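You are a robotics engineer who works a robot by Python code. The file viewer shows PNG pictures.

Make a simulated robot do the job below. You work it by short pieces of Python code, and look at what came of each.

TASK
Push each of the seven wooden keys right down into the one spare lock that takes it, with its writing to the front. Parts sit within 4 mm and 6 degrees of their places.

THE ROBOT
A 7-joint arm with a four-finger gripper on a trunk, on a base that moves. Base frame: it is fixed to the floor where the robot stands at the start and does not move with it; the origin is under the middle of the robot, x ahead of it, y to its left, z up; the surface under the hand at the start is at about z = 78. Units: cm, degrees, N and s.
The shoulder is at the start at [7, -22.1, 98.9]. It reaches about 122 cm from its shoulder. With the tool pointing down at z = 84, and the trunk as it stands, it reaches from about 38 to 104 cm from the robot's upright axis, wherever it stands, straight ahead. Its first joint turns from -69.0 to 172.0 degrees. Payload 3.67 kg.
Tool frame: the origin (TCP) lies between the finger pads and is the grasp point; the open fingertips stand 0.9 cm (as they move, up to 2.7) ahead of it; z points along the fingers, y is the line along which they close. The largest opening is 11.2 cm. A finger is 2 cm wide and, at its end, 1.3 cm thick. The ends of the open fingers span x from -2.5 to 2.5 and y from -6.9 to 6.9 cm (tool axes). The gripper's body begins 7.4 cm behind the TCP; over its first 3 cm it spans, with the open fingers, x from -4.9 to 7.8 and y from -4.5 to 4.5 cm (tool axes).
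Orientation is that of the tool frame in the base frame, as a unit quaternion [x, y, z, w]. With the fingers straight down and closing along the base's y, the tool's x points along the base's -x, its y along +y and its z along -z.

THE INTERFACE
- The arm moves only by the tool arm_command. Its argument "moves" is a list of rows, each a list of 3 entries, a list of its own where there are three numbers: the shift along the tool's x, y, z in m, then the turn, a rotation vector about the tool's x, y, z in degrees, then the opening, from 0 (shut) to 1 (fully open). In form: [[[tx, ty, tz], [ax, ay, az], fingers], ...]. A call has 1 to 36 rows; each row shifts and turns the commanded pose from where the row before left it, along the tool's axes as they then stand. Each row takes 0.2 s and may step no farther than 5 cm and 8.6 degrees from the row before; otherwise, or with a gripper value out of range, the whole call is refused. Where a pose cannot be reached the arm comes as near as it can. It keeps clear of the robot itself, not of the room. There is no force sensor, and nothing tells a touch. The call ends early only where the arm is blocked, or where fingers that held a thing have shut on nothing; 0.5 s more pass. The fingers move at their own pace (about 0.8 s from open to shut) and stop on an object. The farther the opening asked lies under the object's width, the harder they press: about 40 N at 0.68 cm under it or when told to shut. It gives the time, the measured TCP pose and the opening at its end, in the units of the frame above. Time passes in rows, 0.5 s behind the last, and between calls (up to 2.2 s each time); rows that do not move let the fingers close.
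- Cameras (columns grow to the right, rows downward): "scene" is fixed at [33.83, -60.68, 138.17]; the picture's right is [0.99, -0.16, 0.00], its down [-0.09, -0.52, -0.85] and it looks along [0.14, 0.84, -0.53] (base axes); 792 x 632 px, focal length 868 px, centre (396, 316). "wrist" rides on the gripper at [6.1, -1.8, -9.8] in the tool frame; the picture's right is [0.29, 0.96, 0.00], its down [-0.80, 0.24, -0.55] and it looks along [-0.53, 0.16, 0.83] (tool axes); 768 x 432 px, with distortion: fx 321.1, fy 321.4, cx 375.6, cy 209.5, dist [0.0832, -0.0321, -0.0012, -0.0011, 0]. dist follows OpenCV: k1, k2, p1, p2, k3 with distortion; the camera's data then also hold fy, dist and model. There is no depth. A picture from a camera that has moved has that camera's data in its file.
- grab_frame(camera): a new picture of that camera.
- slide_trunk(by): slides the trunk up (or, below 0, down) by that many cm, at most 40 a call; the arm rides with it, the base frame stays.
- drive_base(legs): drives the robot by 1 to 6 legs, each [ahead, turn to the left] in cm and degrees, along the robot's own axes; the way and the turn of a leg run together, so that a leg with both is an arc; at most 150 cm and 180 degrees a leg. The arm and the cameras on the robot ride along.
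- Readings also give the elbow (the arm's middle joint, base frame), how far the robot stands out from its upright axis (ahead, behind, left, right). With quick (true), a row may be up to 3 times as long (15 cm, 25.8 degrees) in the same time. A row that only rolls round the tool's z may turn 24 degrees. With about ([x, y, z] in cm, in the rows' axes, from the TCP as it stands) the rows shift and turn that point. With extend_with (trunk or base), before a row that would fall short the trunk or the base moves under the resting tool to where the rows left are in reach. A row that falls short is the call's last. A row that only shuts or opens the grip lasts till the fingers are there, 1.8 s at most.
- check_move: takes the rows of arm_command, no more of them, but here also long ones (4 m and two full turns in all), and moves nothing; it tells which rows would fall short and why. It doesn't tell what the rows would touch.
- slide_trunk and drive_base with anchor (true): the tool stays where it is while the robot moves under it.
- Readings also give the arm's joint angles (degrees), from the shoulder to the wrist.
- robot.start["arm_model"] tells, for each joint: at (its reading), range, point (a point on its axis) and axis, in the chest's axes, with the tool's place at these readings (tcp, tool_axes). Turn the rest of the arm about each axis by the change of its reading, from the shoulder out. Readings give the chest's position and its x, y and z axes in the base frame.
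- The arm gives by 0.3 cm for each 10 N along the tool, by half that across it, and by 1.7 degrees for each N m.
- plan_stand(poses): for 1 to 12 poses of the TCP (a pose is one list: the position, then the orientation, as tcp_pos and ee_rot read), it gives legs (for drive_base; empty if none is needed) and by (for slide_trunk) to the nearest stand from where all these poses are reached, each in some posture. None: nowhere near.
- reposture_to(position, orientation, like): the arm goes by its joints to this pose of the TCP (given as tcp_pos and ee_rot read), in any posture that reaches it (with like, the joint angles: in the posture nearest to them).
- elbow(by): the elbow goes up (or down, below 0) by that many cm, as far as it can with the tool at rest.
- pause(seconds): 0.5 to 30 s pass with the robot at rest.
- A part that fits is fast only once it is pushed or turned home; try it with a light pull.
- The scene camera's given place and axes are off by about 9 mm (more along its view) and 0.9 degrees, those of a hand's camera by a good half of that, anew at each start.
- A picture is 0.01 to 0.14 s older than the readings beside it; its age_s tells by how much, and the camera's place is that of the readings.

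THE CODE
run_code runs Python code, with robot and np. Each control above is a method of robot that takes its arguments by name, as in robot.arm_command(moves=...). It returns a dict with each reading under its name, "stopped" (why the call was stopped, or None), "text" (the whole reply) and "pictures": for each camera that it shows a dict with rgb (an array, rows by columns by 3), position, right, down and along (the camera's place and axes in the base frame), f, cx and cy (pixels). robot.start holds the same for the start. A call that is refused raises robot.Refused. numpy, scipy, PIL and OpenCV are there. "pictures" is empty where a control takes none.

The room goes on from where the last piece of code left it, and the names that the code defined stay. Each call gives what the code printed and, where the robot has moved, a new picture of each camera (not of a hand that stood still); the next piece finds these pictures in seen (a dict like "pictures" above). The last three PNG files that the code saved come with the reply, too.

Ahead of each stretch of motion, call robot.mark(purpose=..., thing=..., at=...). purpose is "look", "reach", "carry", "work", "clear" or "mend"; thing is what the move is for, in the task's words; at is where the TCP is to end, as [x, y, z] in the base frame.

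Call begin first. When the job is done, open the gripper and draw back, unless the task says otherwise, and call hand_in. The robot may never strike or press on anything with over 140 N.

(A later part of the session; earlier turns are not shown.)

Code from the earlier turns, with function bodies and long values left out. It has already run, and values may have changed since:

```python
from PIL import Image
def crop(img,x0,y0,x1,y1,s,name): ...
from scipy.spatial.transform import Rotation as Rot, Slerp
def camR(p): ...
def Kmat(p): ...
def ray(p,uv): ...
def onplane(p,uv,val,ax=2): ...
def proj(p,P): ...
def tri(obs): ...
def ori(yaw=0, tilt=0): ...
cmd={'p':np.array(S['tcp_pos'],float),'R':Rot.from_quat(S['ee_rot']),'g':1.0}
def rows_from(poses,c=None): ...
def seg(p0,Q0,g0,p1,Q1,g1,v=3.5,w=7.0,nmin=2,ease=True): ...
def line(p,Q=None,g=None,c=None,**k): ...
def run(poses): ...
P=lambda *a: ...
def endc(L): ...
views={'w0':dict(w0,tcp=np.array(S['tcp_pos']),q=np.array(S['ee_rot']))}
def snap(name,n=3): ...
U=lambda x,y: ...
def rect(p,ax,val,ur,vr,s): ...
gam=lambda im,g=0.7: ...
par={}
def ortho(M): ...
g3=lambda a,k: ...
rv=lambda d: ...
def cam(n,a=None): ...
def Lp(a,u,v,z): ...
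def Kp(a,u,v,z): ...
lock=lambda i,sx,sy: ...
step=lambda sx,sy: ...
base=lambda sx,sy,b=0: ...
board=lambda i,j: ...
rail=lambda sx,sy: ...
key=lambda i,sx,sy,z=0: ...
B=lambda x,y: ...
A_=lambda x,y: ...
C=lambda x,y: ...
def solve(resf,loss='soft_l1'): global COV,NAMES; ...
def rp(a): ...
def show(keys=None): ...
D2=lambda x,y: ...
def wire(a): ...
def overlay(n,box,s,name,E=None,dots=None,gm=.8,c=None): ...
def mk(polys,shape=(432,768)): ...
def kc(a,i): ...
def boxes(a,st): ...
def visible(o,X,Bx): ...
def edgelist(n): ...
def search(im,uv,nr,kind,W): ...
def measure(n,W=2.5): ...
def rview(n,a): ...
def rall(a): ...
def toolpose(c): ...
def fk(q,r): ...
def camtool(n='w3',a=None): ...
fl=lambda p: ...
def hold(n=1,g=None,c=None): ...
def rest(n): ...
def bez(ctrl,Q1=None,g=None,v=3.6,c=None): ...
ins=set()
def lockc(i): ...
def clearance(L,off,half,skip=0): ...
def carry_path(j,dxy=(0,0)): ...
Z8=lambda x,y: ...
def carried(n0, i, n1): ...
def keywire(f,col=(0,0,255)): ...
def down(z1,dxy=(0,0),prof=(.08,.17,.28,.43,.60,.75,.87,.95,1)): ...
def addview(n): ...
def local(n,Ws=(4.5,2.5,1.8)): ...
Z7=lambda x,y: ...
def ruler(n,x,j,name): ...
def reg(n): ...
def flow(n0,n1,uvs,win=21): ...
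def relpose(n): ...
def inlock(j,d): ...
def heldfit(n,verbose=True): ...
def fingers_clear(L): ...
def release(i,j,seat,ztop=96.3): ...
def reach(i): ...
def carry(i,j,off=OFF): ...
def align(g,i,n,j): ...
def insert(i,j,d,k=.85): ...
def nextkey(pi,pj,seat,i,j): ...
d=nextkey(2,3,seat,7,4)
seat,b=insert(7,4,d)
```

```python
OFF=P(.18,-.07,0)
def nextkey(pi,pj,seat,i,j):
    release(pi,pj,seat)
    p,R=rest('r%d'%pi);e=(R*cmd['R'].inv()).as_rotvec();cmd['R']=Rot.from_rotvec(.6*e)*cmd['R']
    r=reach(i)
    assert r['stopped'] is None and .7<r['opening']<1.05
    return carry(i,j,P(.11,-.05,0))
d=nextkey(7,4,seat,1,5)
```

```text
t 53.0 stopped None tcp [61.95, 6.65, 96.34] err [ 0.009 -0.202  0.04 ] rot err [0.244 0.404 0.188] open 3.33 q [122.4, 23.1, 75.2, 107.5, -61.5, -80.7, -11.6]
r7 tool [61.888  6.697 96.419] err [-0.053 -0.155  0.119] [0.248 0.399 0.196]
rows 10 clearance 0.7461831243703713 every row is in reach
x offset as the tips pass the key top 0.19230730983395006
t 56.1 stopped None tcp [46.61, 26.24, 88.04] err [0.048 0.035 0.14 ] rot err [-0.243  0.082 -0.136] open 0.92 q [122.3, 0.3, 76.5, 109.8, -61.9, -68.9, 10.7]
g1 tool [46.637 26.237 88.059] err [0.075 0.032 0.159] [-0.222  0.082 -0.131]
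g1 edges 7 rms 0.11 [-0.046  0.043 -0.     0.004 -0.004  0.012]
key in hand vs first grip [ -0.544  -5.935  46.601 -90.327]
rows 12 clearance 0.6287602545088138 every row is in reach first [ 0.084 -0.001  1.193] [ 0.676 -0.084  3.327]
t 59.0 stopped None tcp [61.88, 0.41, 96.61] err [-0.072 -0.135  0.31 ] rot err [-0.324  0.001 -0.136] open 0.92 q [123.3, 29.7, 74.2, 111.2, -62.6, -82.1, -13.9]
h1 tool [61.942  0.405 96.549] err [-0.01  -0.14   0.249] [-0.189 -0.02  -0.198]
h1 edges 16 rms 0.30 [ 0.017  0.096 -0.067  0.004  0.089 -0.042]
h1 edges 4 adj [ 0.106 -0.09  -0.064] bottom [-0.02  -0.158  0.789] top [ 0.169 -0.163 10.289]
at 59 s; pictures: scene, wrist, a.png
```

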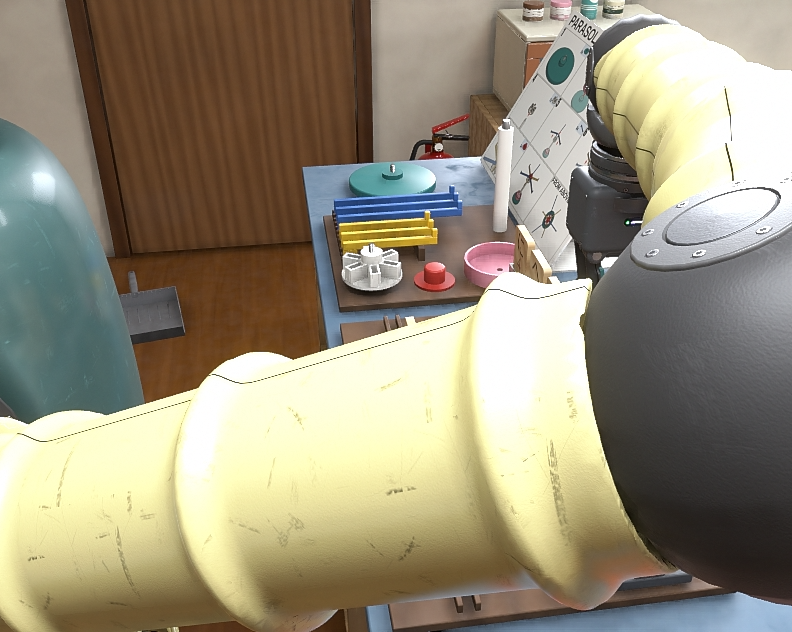

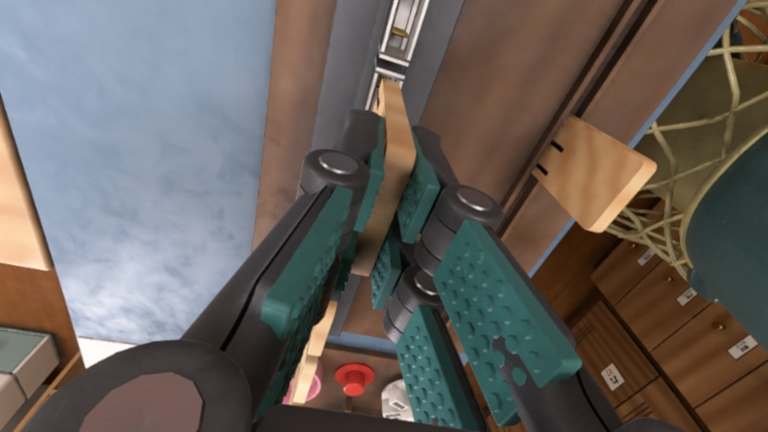

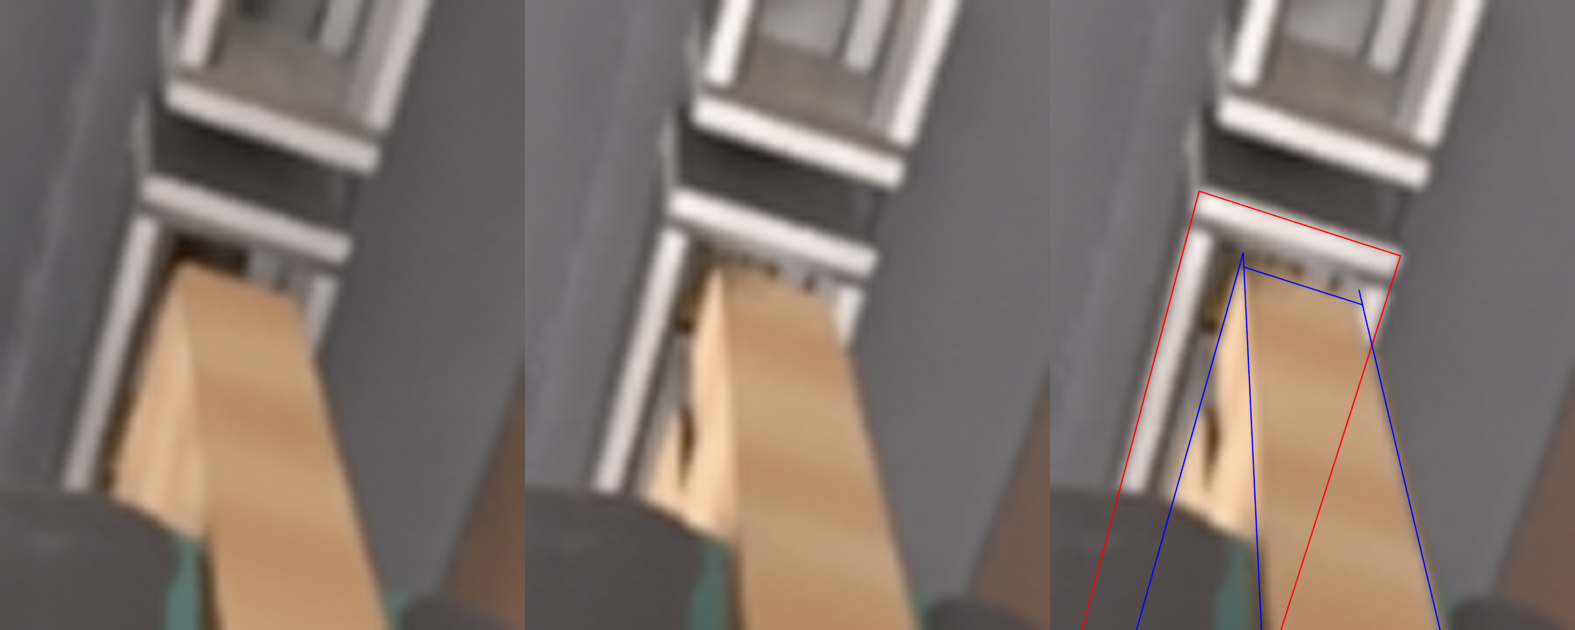

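```python
seat,b=insert(1,5,d+[.02,0,0])
```

```text
t 60.9 stopped None tcp [61.79, 0.58, 91.56] err [-0.162 -0.073  0.779] rot err [-0.243 -0.08  -0.217] open 0.92 q [120.8, 29.3, 71.7, 113.3, -66.2, -78.5, -12.3]
i1 tool [61.859  0.625 91.608] err [-0.093 -0.028  0.827] [-0.29  -0.052 -0.121]
i1 edges 13 rms 0.42 [ 0.019  0.016 -0.06   0.11   0.03  -0.067]
bottom [-0.158  0.047 -4.145] slip px [[1.028 0.64 ]]
at 61 s; pictures: scene, wrist, b.png
```

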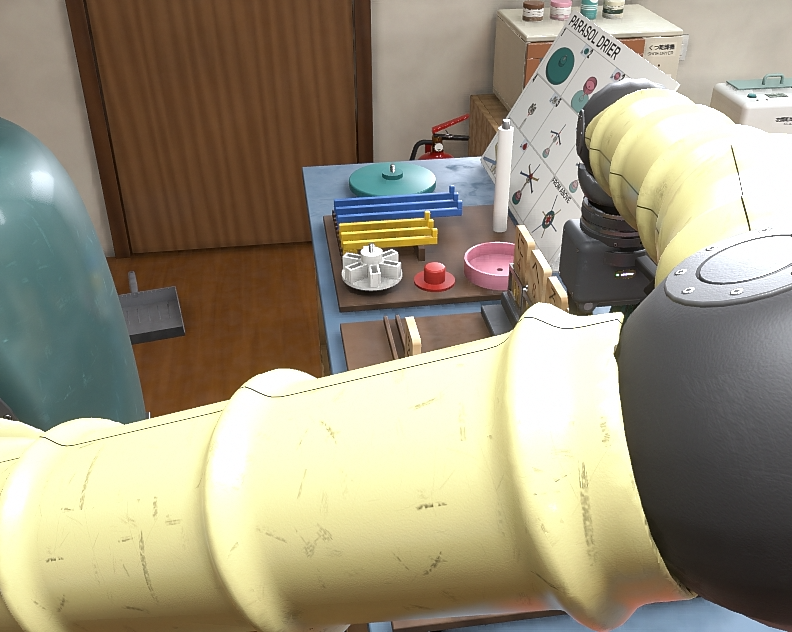

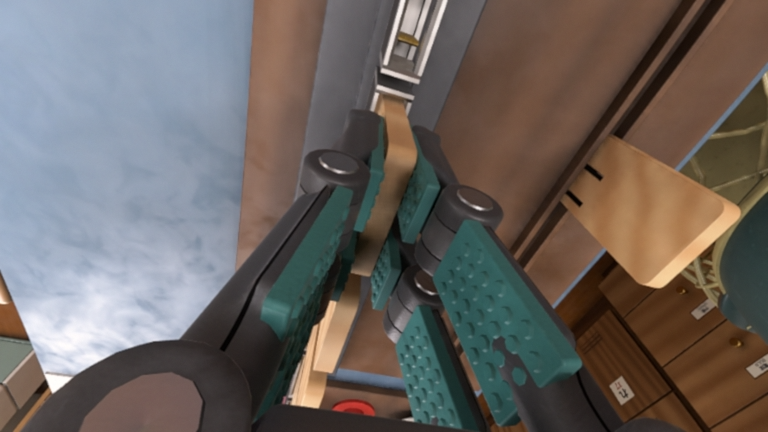

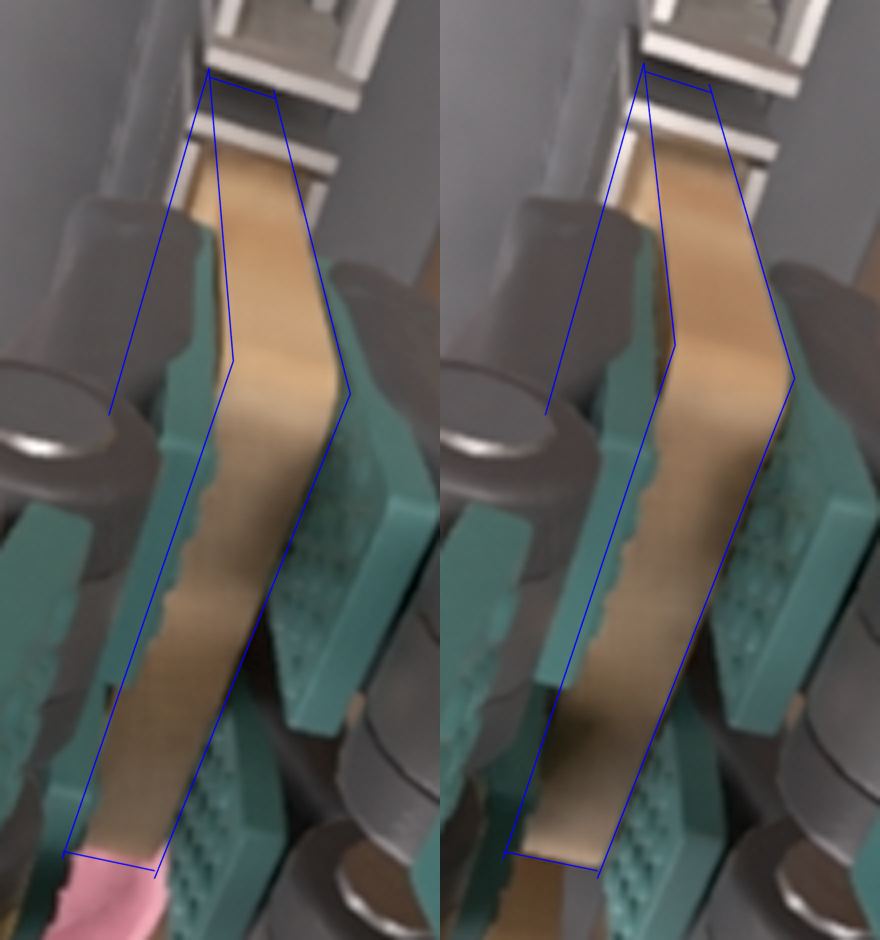

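```python
OFF=P(.10,-.04,0)
d=nextkey(1,5,seat,5,6)
```

```text
t 62.6 stopped None tcp [61.79, 0.62, 96.49] err [-0.162 -0.033  0.19 ] rot err [-0.162 -0.161 -0.217] open 3.3 q [123.1, 29.7, 74.4, 111.5, -62.9, -82.1, -13.5]
r1 tool [61.813  0.497 96.437] err [-0.138 -0.156  0.137] [-0.188 -0.099 -0.275]
rows 7 clearance 0.7423255490077112 every row is in reach
x offset as the tips pass the key top 0.12082943936056978
t 64.8 stopped None tcp [46.3, 0.5, 87.99] err [-0.127 -0.071  0.09 ] rot err [-0.243 -0.08  -0.217] open 0.92 q [123.9, 30.4, 72.2, 133.0, -67.7, -71.8, 4.9]
g5 tool [46.356  0.54  87.986] err [-0.07  -0.032  0.086] [-0.103 -0.101 -0.203]
g5 edges 9 rms 0.28 [-0.02   0.     0.017 -0.103 -0.003 -0.03 ]
key in hand vs first grip [ -0.803   1.17   31.482 -80.839]
rows 8 clearance 0.6287602545088138 every row is in reach first [ 0.112 -0.001  1.375] [ 0.946 -0.042  3.921]
t 66.9 stopped None tcp [61.67, -5.93, 96.54] err [-0.255 -0.075  0.24 ] rot err [-0.243 -0.08  -0.217] open 0.92 q [124.3, 36.6, 72.8, 114.5, -63.6, -83.5, -17.3]
h5 tool [61.614 -5.928 96.522] err [-0.311 -0.073  0.222] [-0.141 -0.107 -0.173]
h5 edges 16 rms 0.25 [ 0.112  0.033  0.061 -0.002  0.135 -0.052]
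h5 edges 5 adj [ 0.078 -0.022 -0.004] bottom [-0.152 -0.013  0.946] top [-0.066 -0.024 10.446]
at 67 s; pictures: scene, wrist, a.png
```

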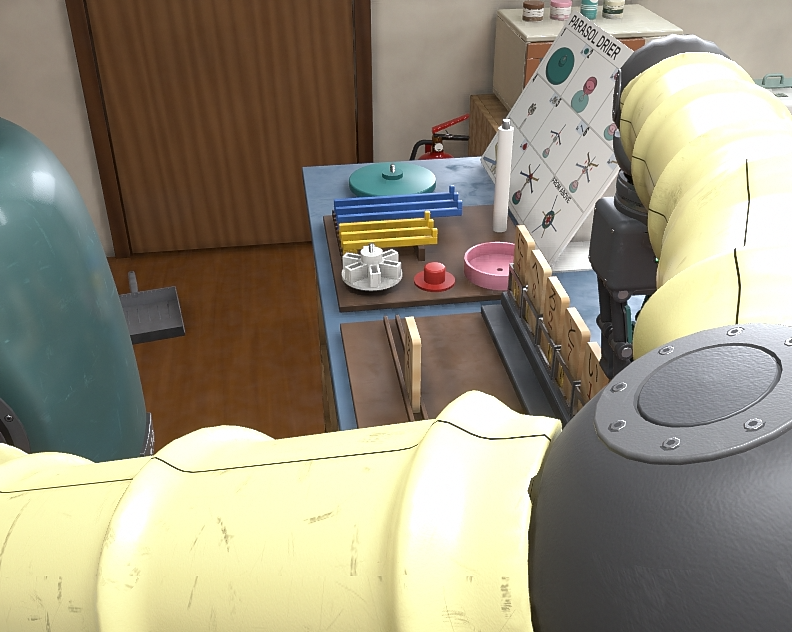

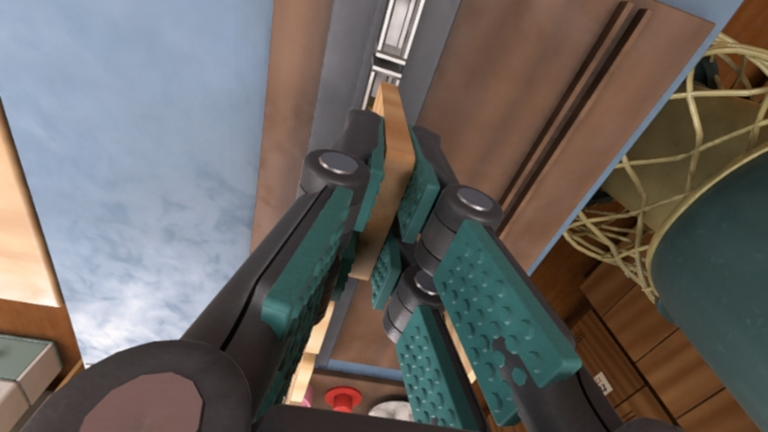

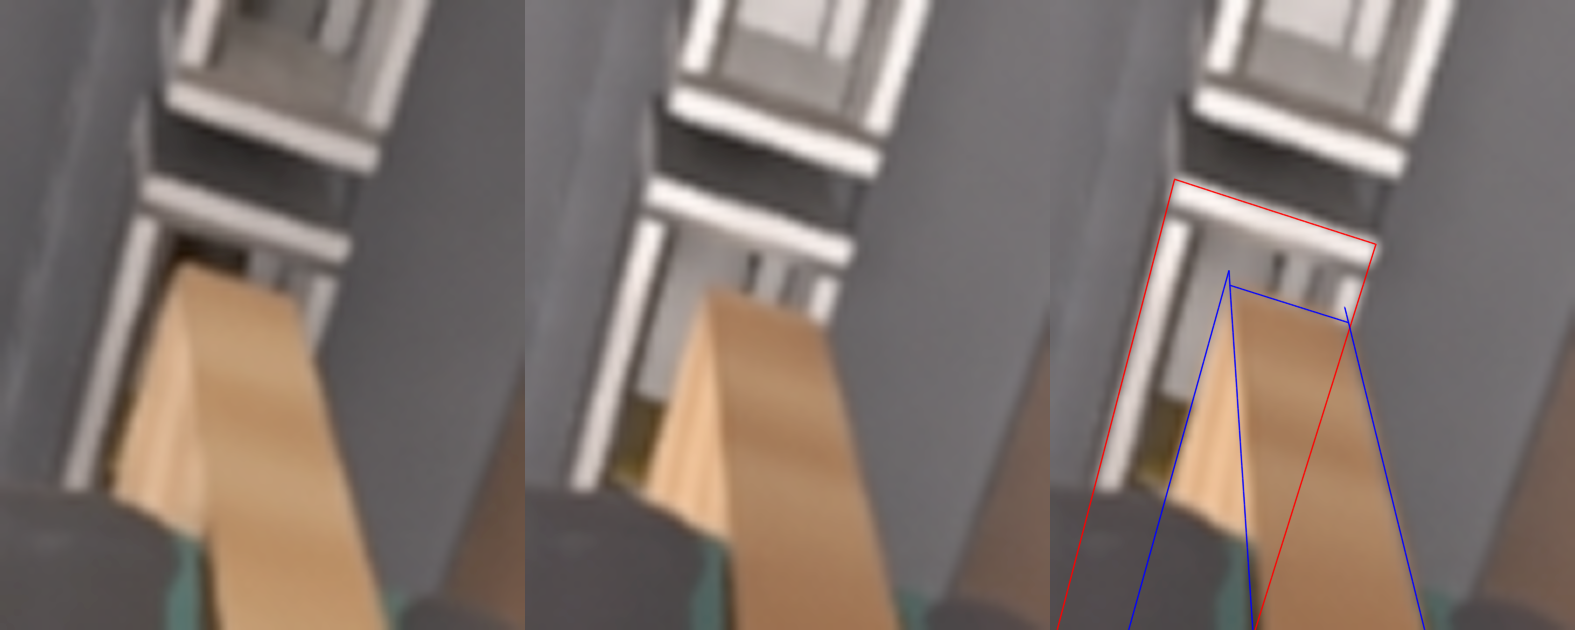

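```python
seat,b=insert(5,6,d-[0,0,.1],k=1.0)
```

```text
t 68.8 stopped None tcp [61.86, -6.04, 91.61] err [-0.217 -0.169  0.886] rot err [-0.244 -0.242 -0.217] open 0.92 q [121.0, 36.8, 71.0, 116.5, -67.9, -80.2, -15.8]
i5 tool [61.791 -5.974 91.499] err [-0.286 -0.103  0.775] [-0.12  -0.273 -0.162]
i5 edges 11 rms 0.45 [ 0.054 -0.047 -0.203  0.003 -0.176 -0.151]
bottom [ 0.071 -0.132 -4.341] slip px [[-0.538  0.69 ]]
at 69 s; pictures: scene, wrist, b.png
```

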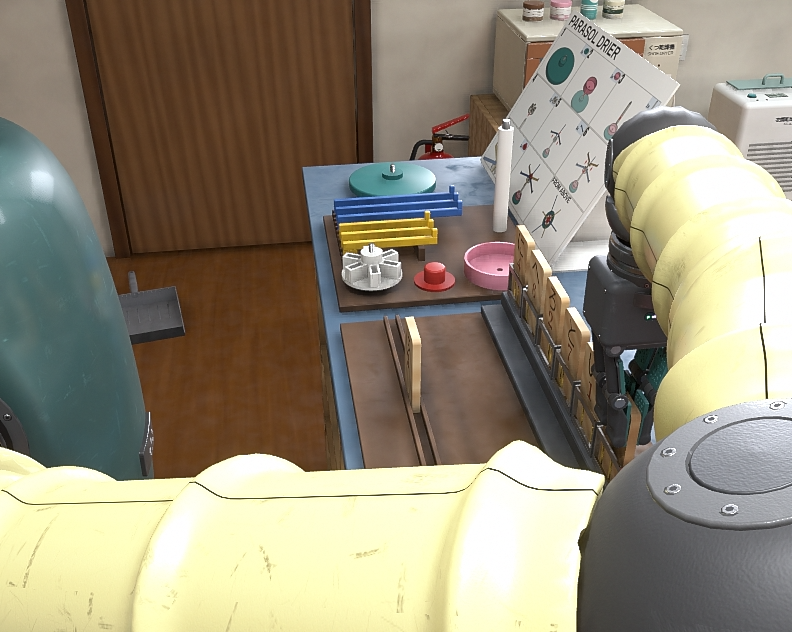

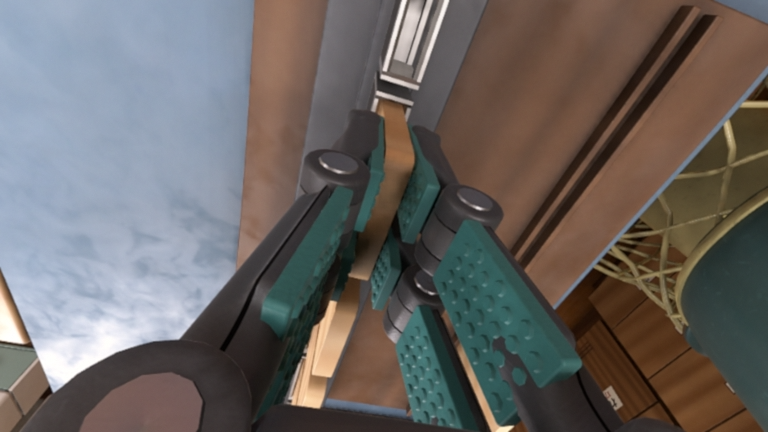

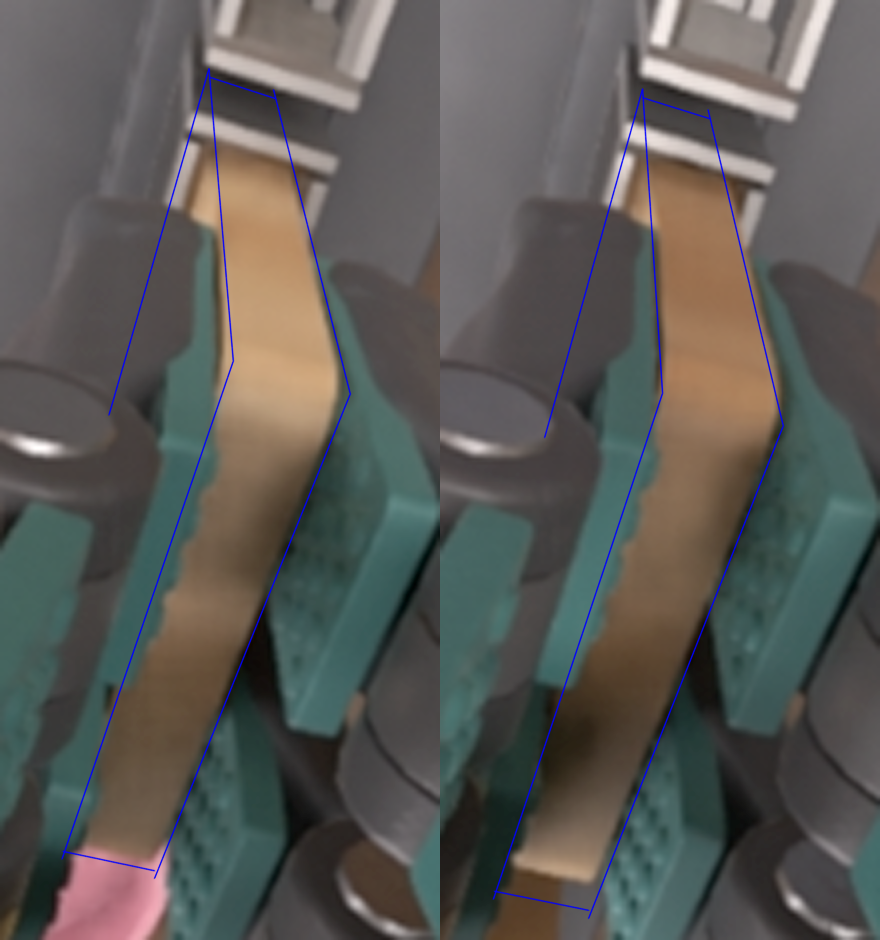

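```python
OFF=P(.13,-.02,0)
release(5,6,seat)
p,R=rest('r5');e=(R*cmd['R'].inv()).as_rotvec();cmd['R']=Rot.from_rotvec(.6*e)*cmd['R']
r=reach(3)
assert r['stopped'] is None and .7<r['opening']<1.05
d=carry(3,7,P(.2,.05,0))
```

```text
t 70.5 stopped None tcp [61.81, -5.97, 96.42] err [-0.267 -0.099  0.12 ] rot err [ 0.     0.162 -0.379] open 3.32 q [123.7, 36.8, 73.3, 114.2, -63.6, -83.8, -17.4]
r5 tool [61.924 -5.99  96.408] err [-0.154 -0.119  0.108] [ 0.013  0.211 -0.212]
rows 10 clearance 0.7685185546609424 every row is in reach
x offset as the tips pass the key top 0.19390444894183645
t 73.6 stopped None tcp [46.34, 13.3, 88.06] err [-0.159 -0.113  0.16 ] rot err [-0.324  0.001  0.026] open 0.93 q [123.2, 14.6, 74.9, 123.1, -64.8, -69.0, 9.6]
g3 tool [46.356 13.465 88.2  ] err [-0.142  0.052  0.3  ] [-0.17  -0.069  0.216]
g3 edges 9 rms 0.65 [ 0.001 -0.002 -0.002 -0.04   0.004  0.088]
key in hand vs first grip [  1.51   -7.63   31.653 -79.518]
rows 12 clearance 0.6287602545088138 every row is in reach first [ 0.084 -0.001  1.192] [ 0.674 -0.083  3.323]
t 76.6 stopped None tcp [61.79, -12.41, 96.44] err [-0.198 -0.256  0.14 ] rot err [-0.243 -0.08   0.026] open 0.93 q [124.4, 43.5, 72.2, 116.3, -65.3, -85.7, -21.8]
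h3 tool [ 61.893 -12.295  96.477] err [-0.095 -0.141  0.177] [-0.186 -0.114  0.13 ]
h3 edges 9 rms 0.07 [-0.007  0.083 -0.01   0.052 -0.01   0.005]
h3 edges 4 adj [ 0.122  0.118 -0.109] bottom [ 0.198 -0.137  0.635] top [ 0.162 -0.149 10.135]
at 77 s; pictures: scene, wrist, a.png
```

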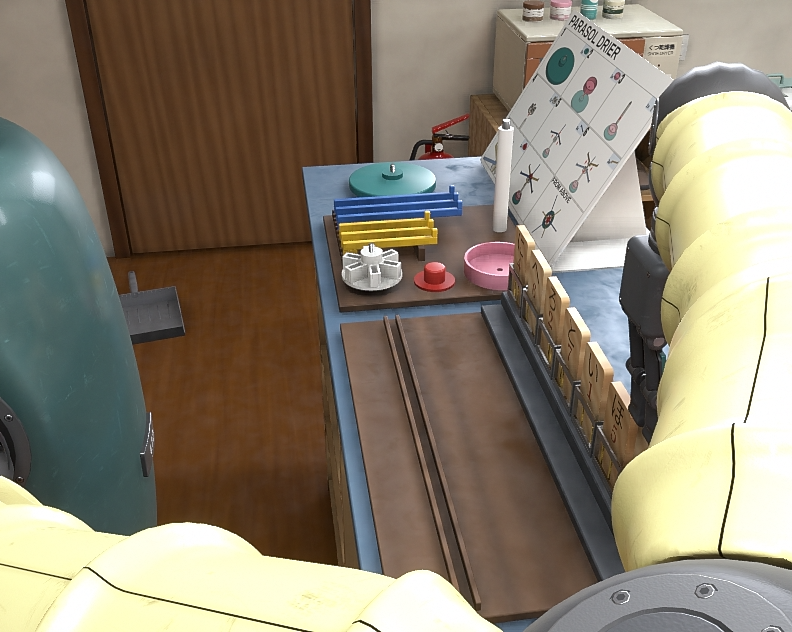

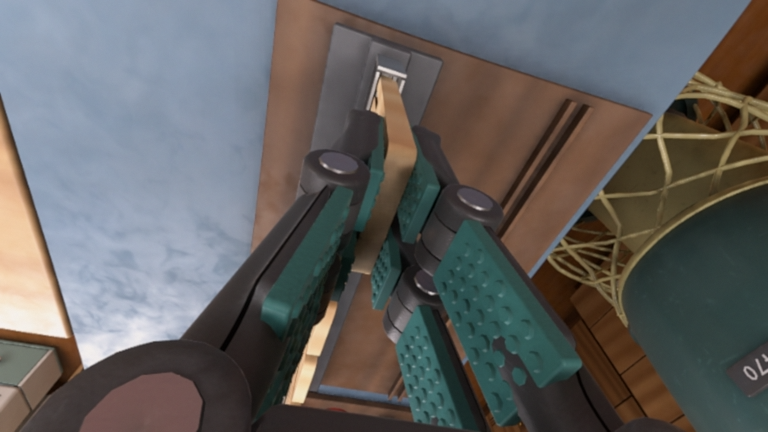

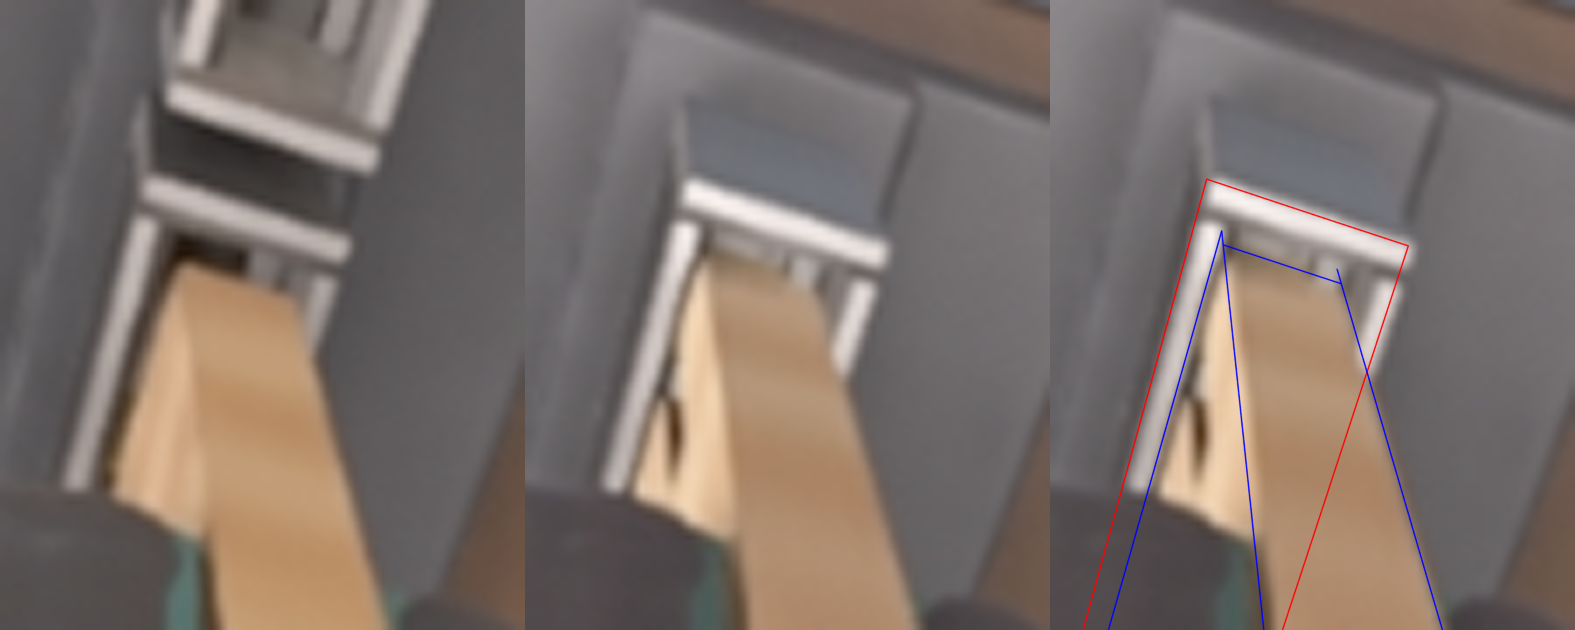

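```python
seat,b=insert(3,7,P(.17,-.11,d[2]))
```

```text
t 78.6 stopped None tcp [61.68, -12.23, 91.68] err [-0.164 -0.144  0.745] rot err [-0.244 -0.242  0.188] open 0.93 q [121.9, 43.6, 70.0, 118.6, -69.0, -82.3, -20.3]
i3 tool [ 61.603 -12.226  91.78 ] err [-0.241 -0.141  0.845] [-0.23  -0.191  0.258]
i3 edges 6 rms 0.11 [ 0.101 -0.    -0.056 -0.001 -0.054 -0.034]
bottom [-0.046 -0.056 -4.107] slip px [[ 0.242 -0.336]]
at 79 s; pictures: scene, wrist, b.png
```

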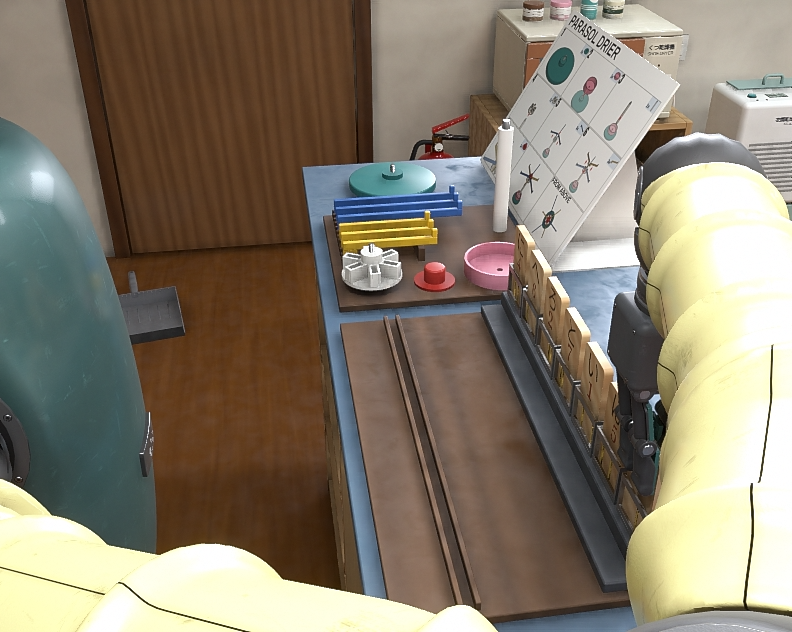

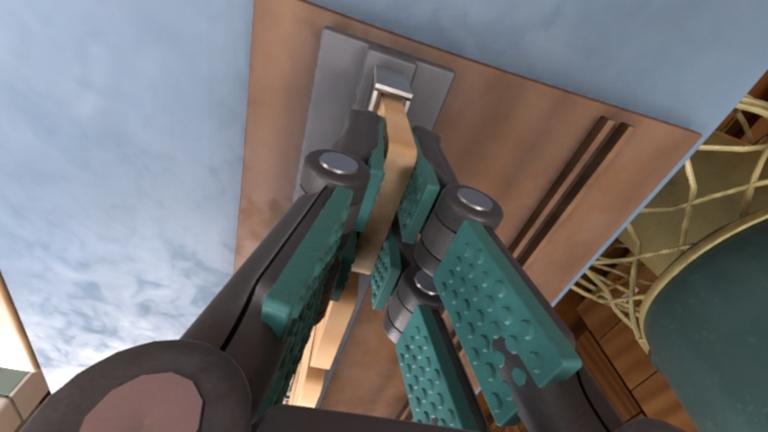

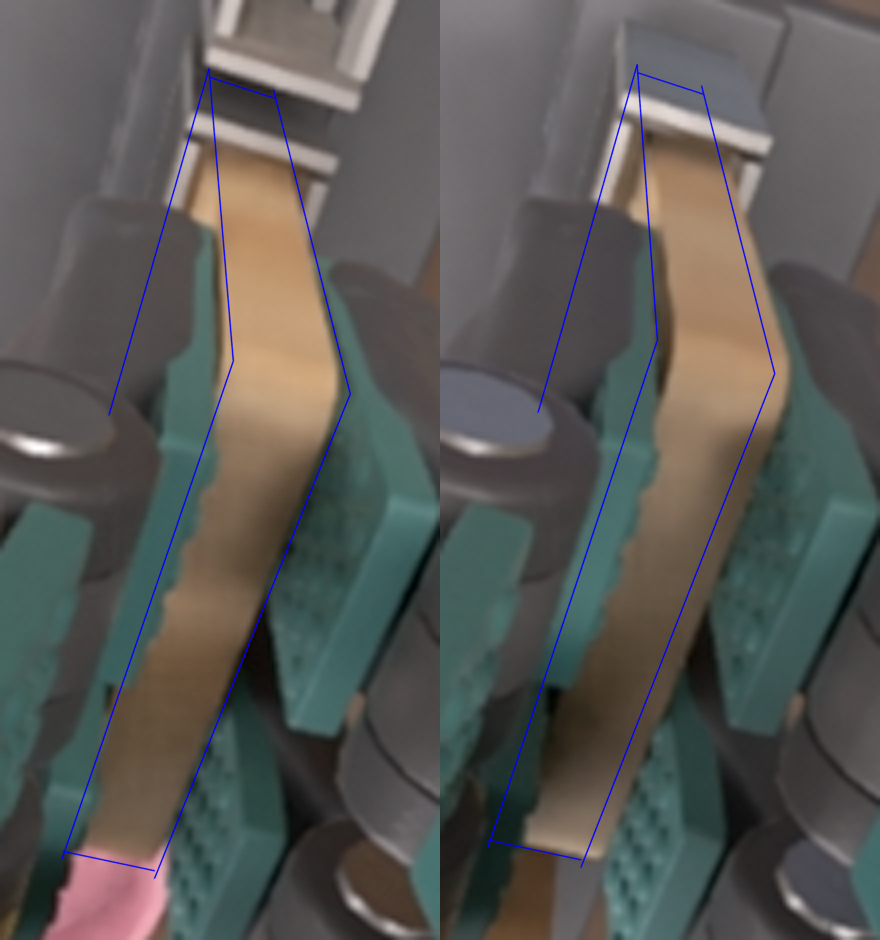

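```python
p=cmd['p'].copy();ins.add(7)
L=[(P(p[0],p[1],seat-.3),cmd['R'],0)];L+=hold(1,.4,endc(L))
L+=bez([(p[0],p[1],97),(p[0],p[1]-1,101),(p[0]+1,-21,104)],c=endc(L),v=3.6)
t=robot.check_move(moves=rows_from(L))['text'];print(t,fingers_clear(L));assert t.startswith('every')
robot.mark(purpose='clear',thing='wooden key 3',at=fl(L[-1][0]))
r=run(L);v=snap('end')
views['s1']=dict(views['s0'],rgb=v['scene'])
E=[]
for j in range(1,8):
    f=inlock(j,4.18);E+=[(f(-1,-1,0),f(-1,1,0)),(f(1,-1,0),f(1,1,0)),(f(-1,1,-.1),f(1,1,-.1)),(f(-1,-1,0),f(1,-1,0))]
    E+=[(lock(j,-1,-1)(par),lock(j,-1,1)(par),(0,255,0))]
Image.fromarray(np.hstack([overlay('s1',(490,210,710,600),3.4,None,E=[]),overlay('s1',(490,210,710,600),3.4,None,E=E)])).save('a.png')
Image.fromarray(gam(rect(cam('s1'),0,par['lx']-.45,(31,-17),(95,80),32))).save('b.png')
```

```text
every row is in reach 0.9927736305787817
t 81.1 stopped None tcp [62.8, -20.96, 104.22] err [-0.044  0.04   0.22 ] rot err [-0.163 -0.324  0.188] open 4.53 q [129.5, 50.6, 73.5, 112.0, -62.3, -94.7, -30.9]
at 81 s; pictures: scene, wrist, a.png, b.png
```

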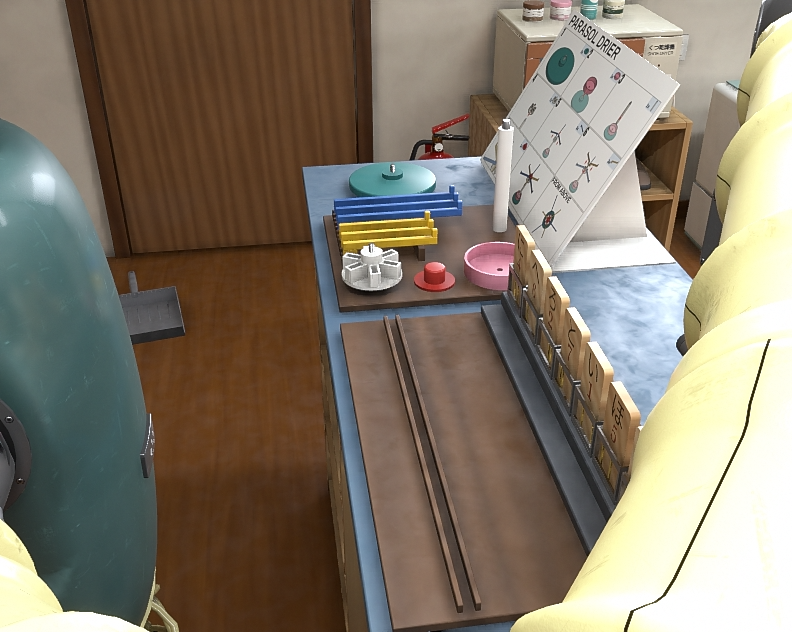

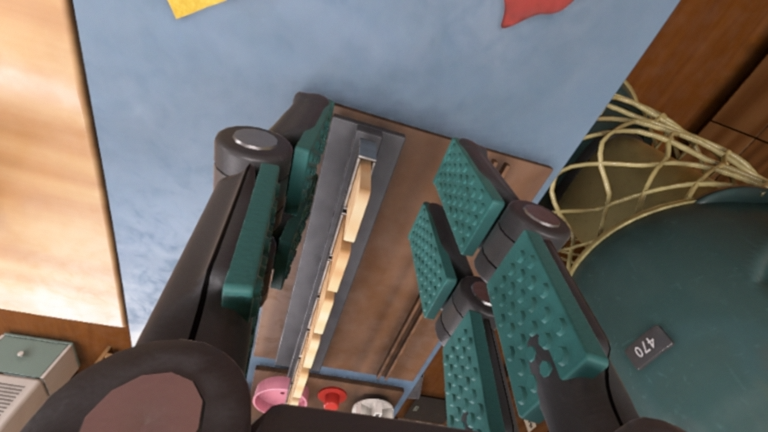

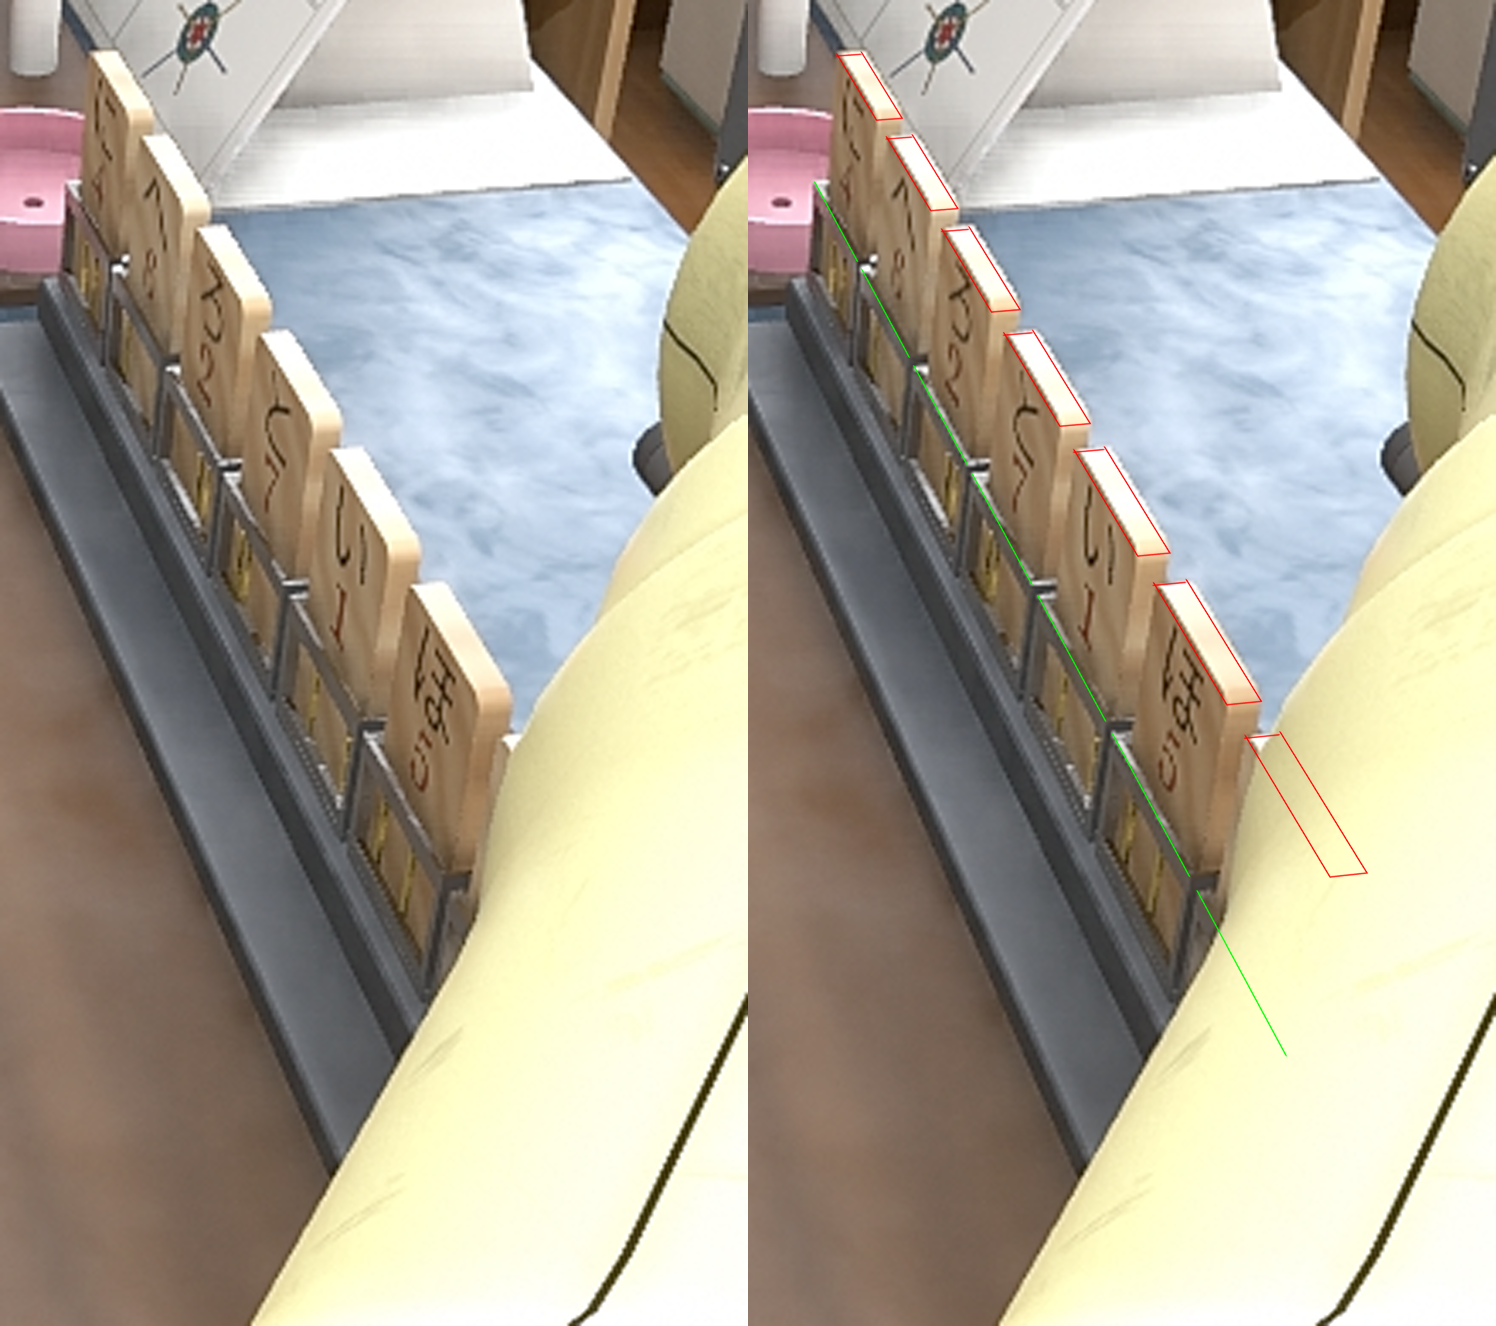

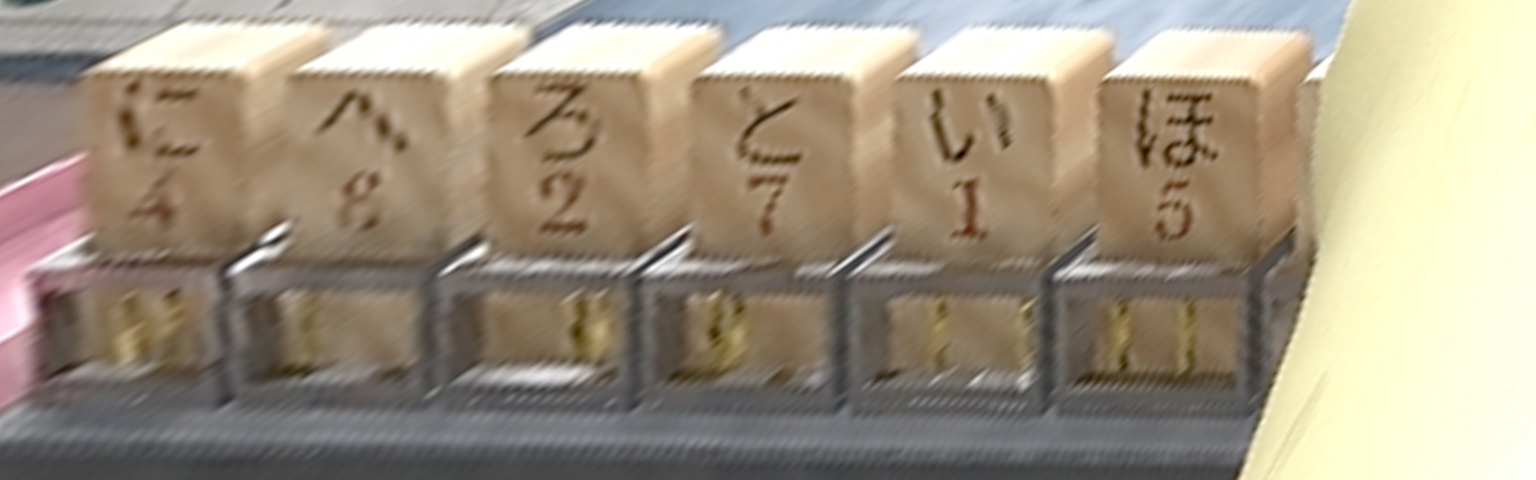

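Request:
hand_in()

```text
Handed in.
```

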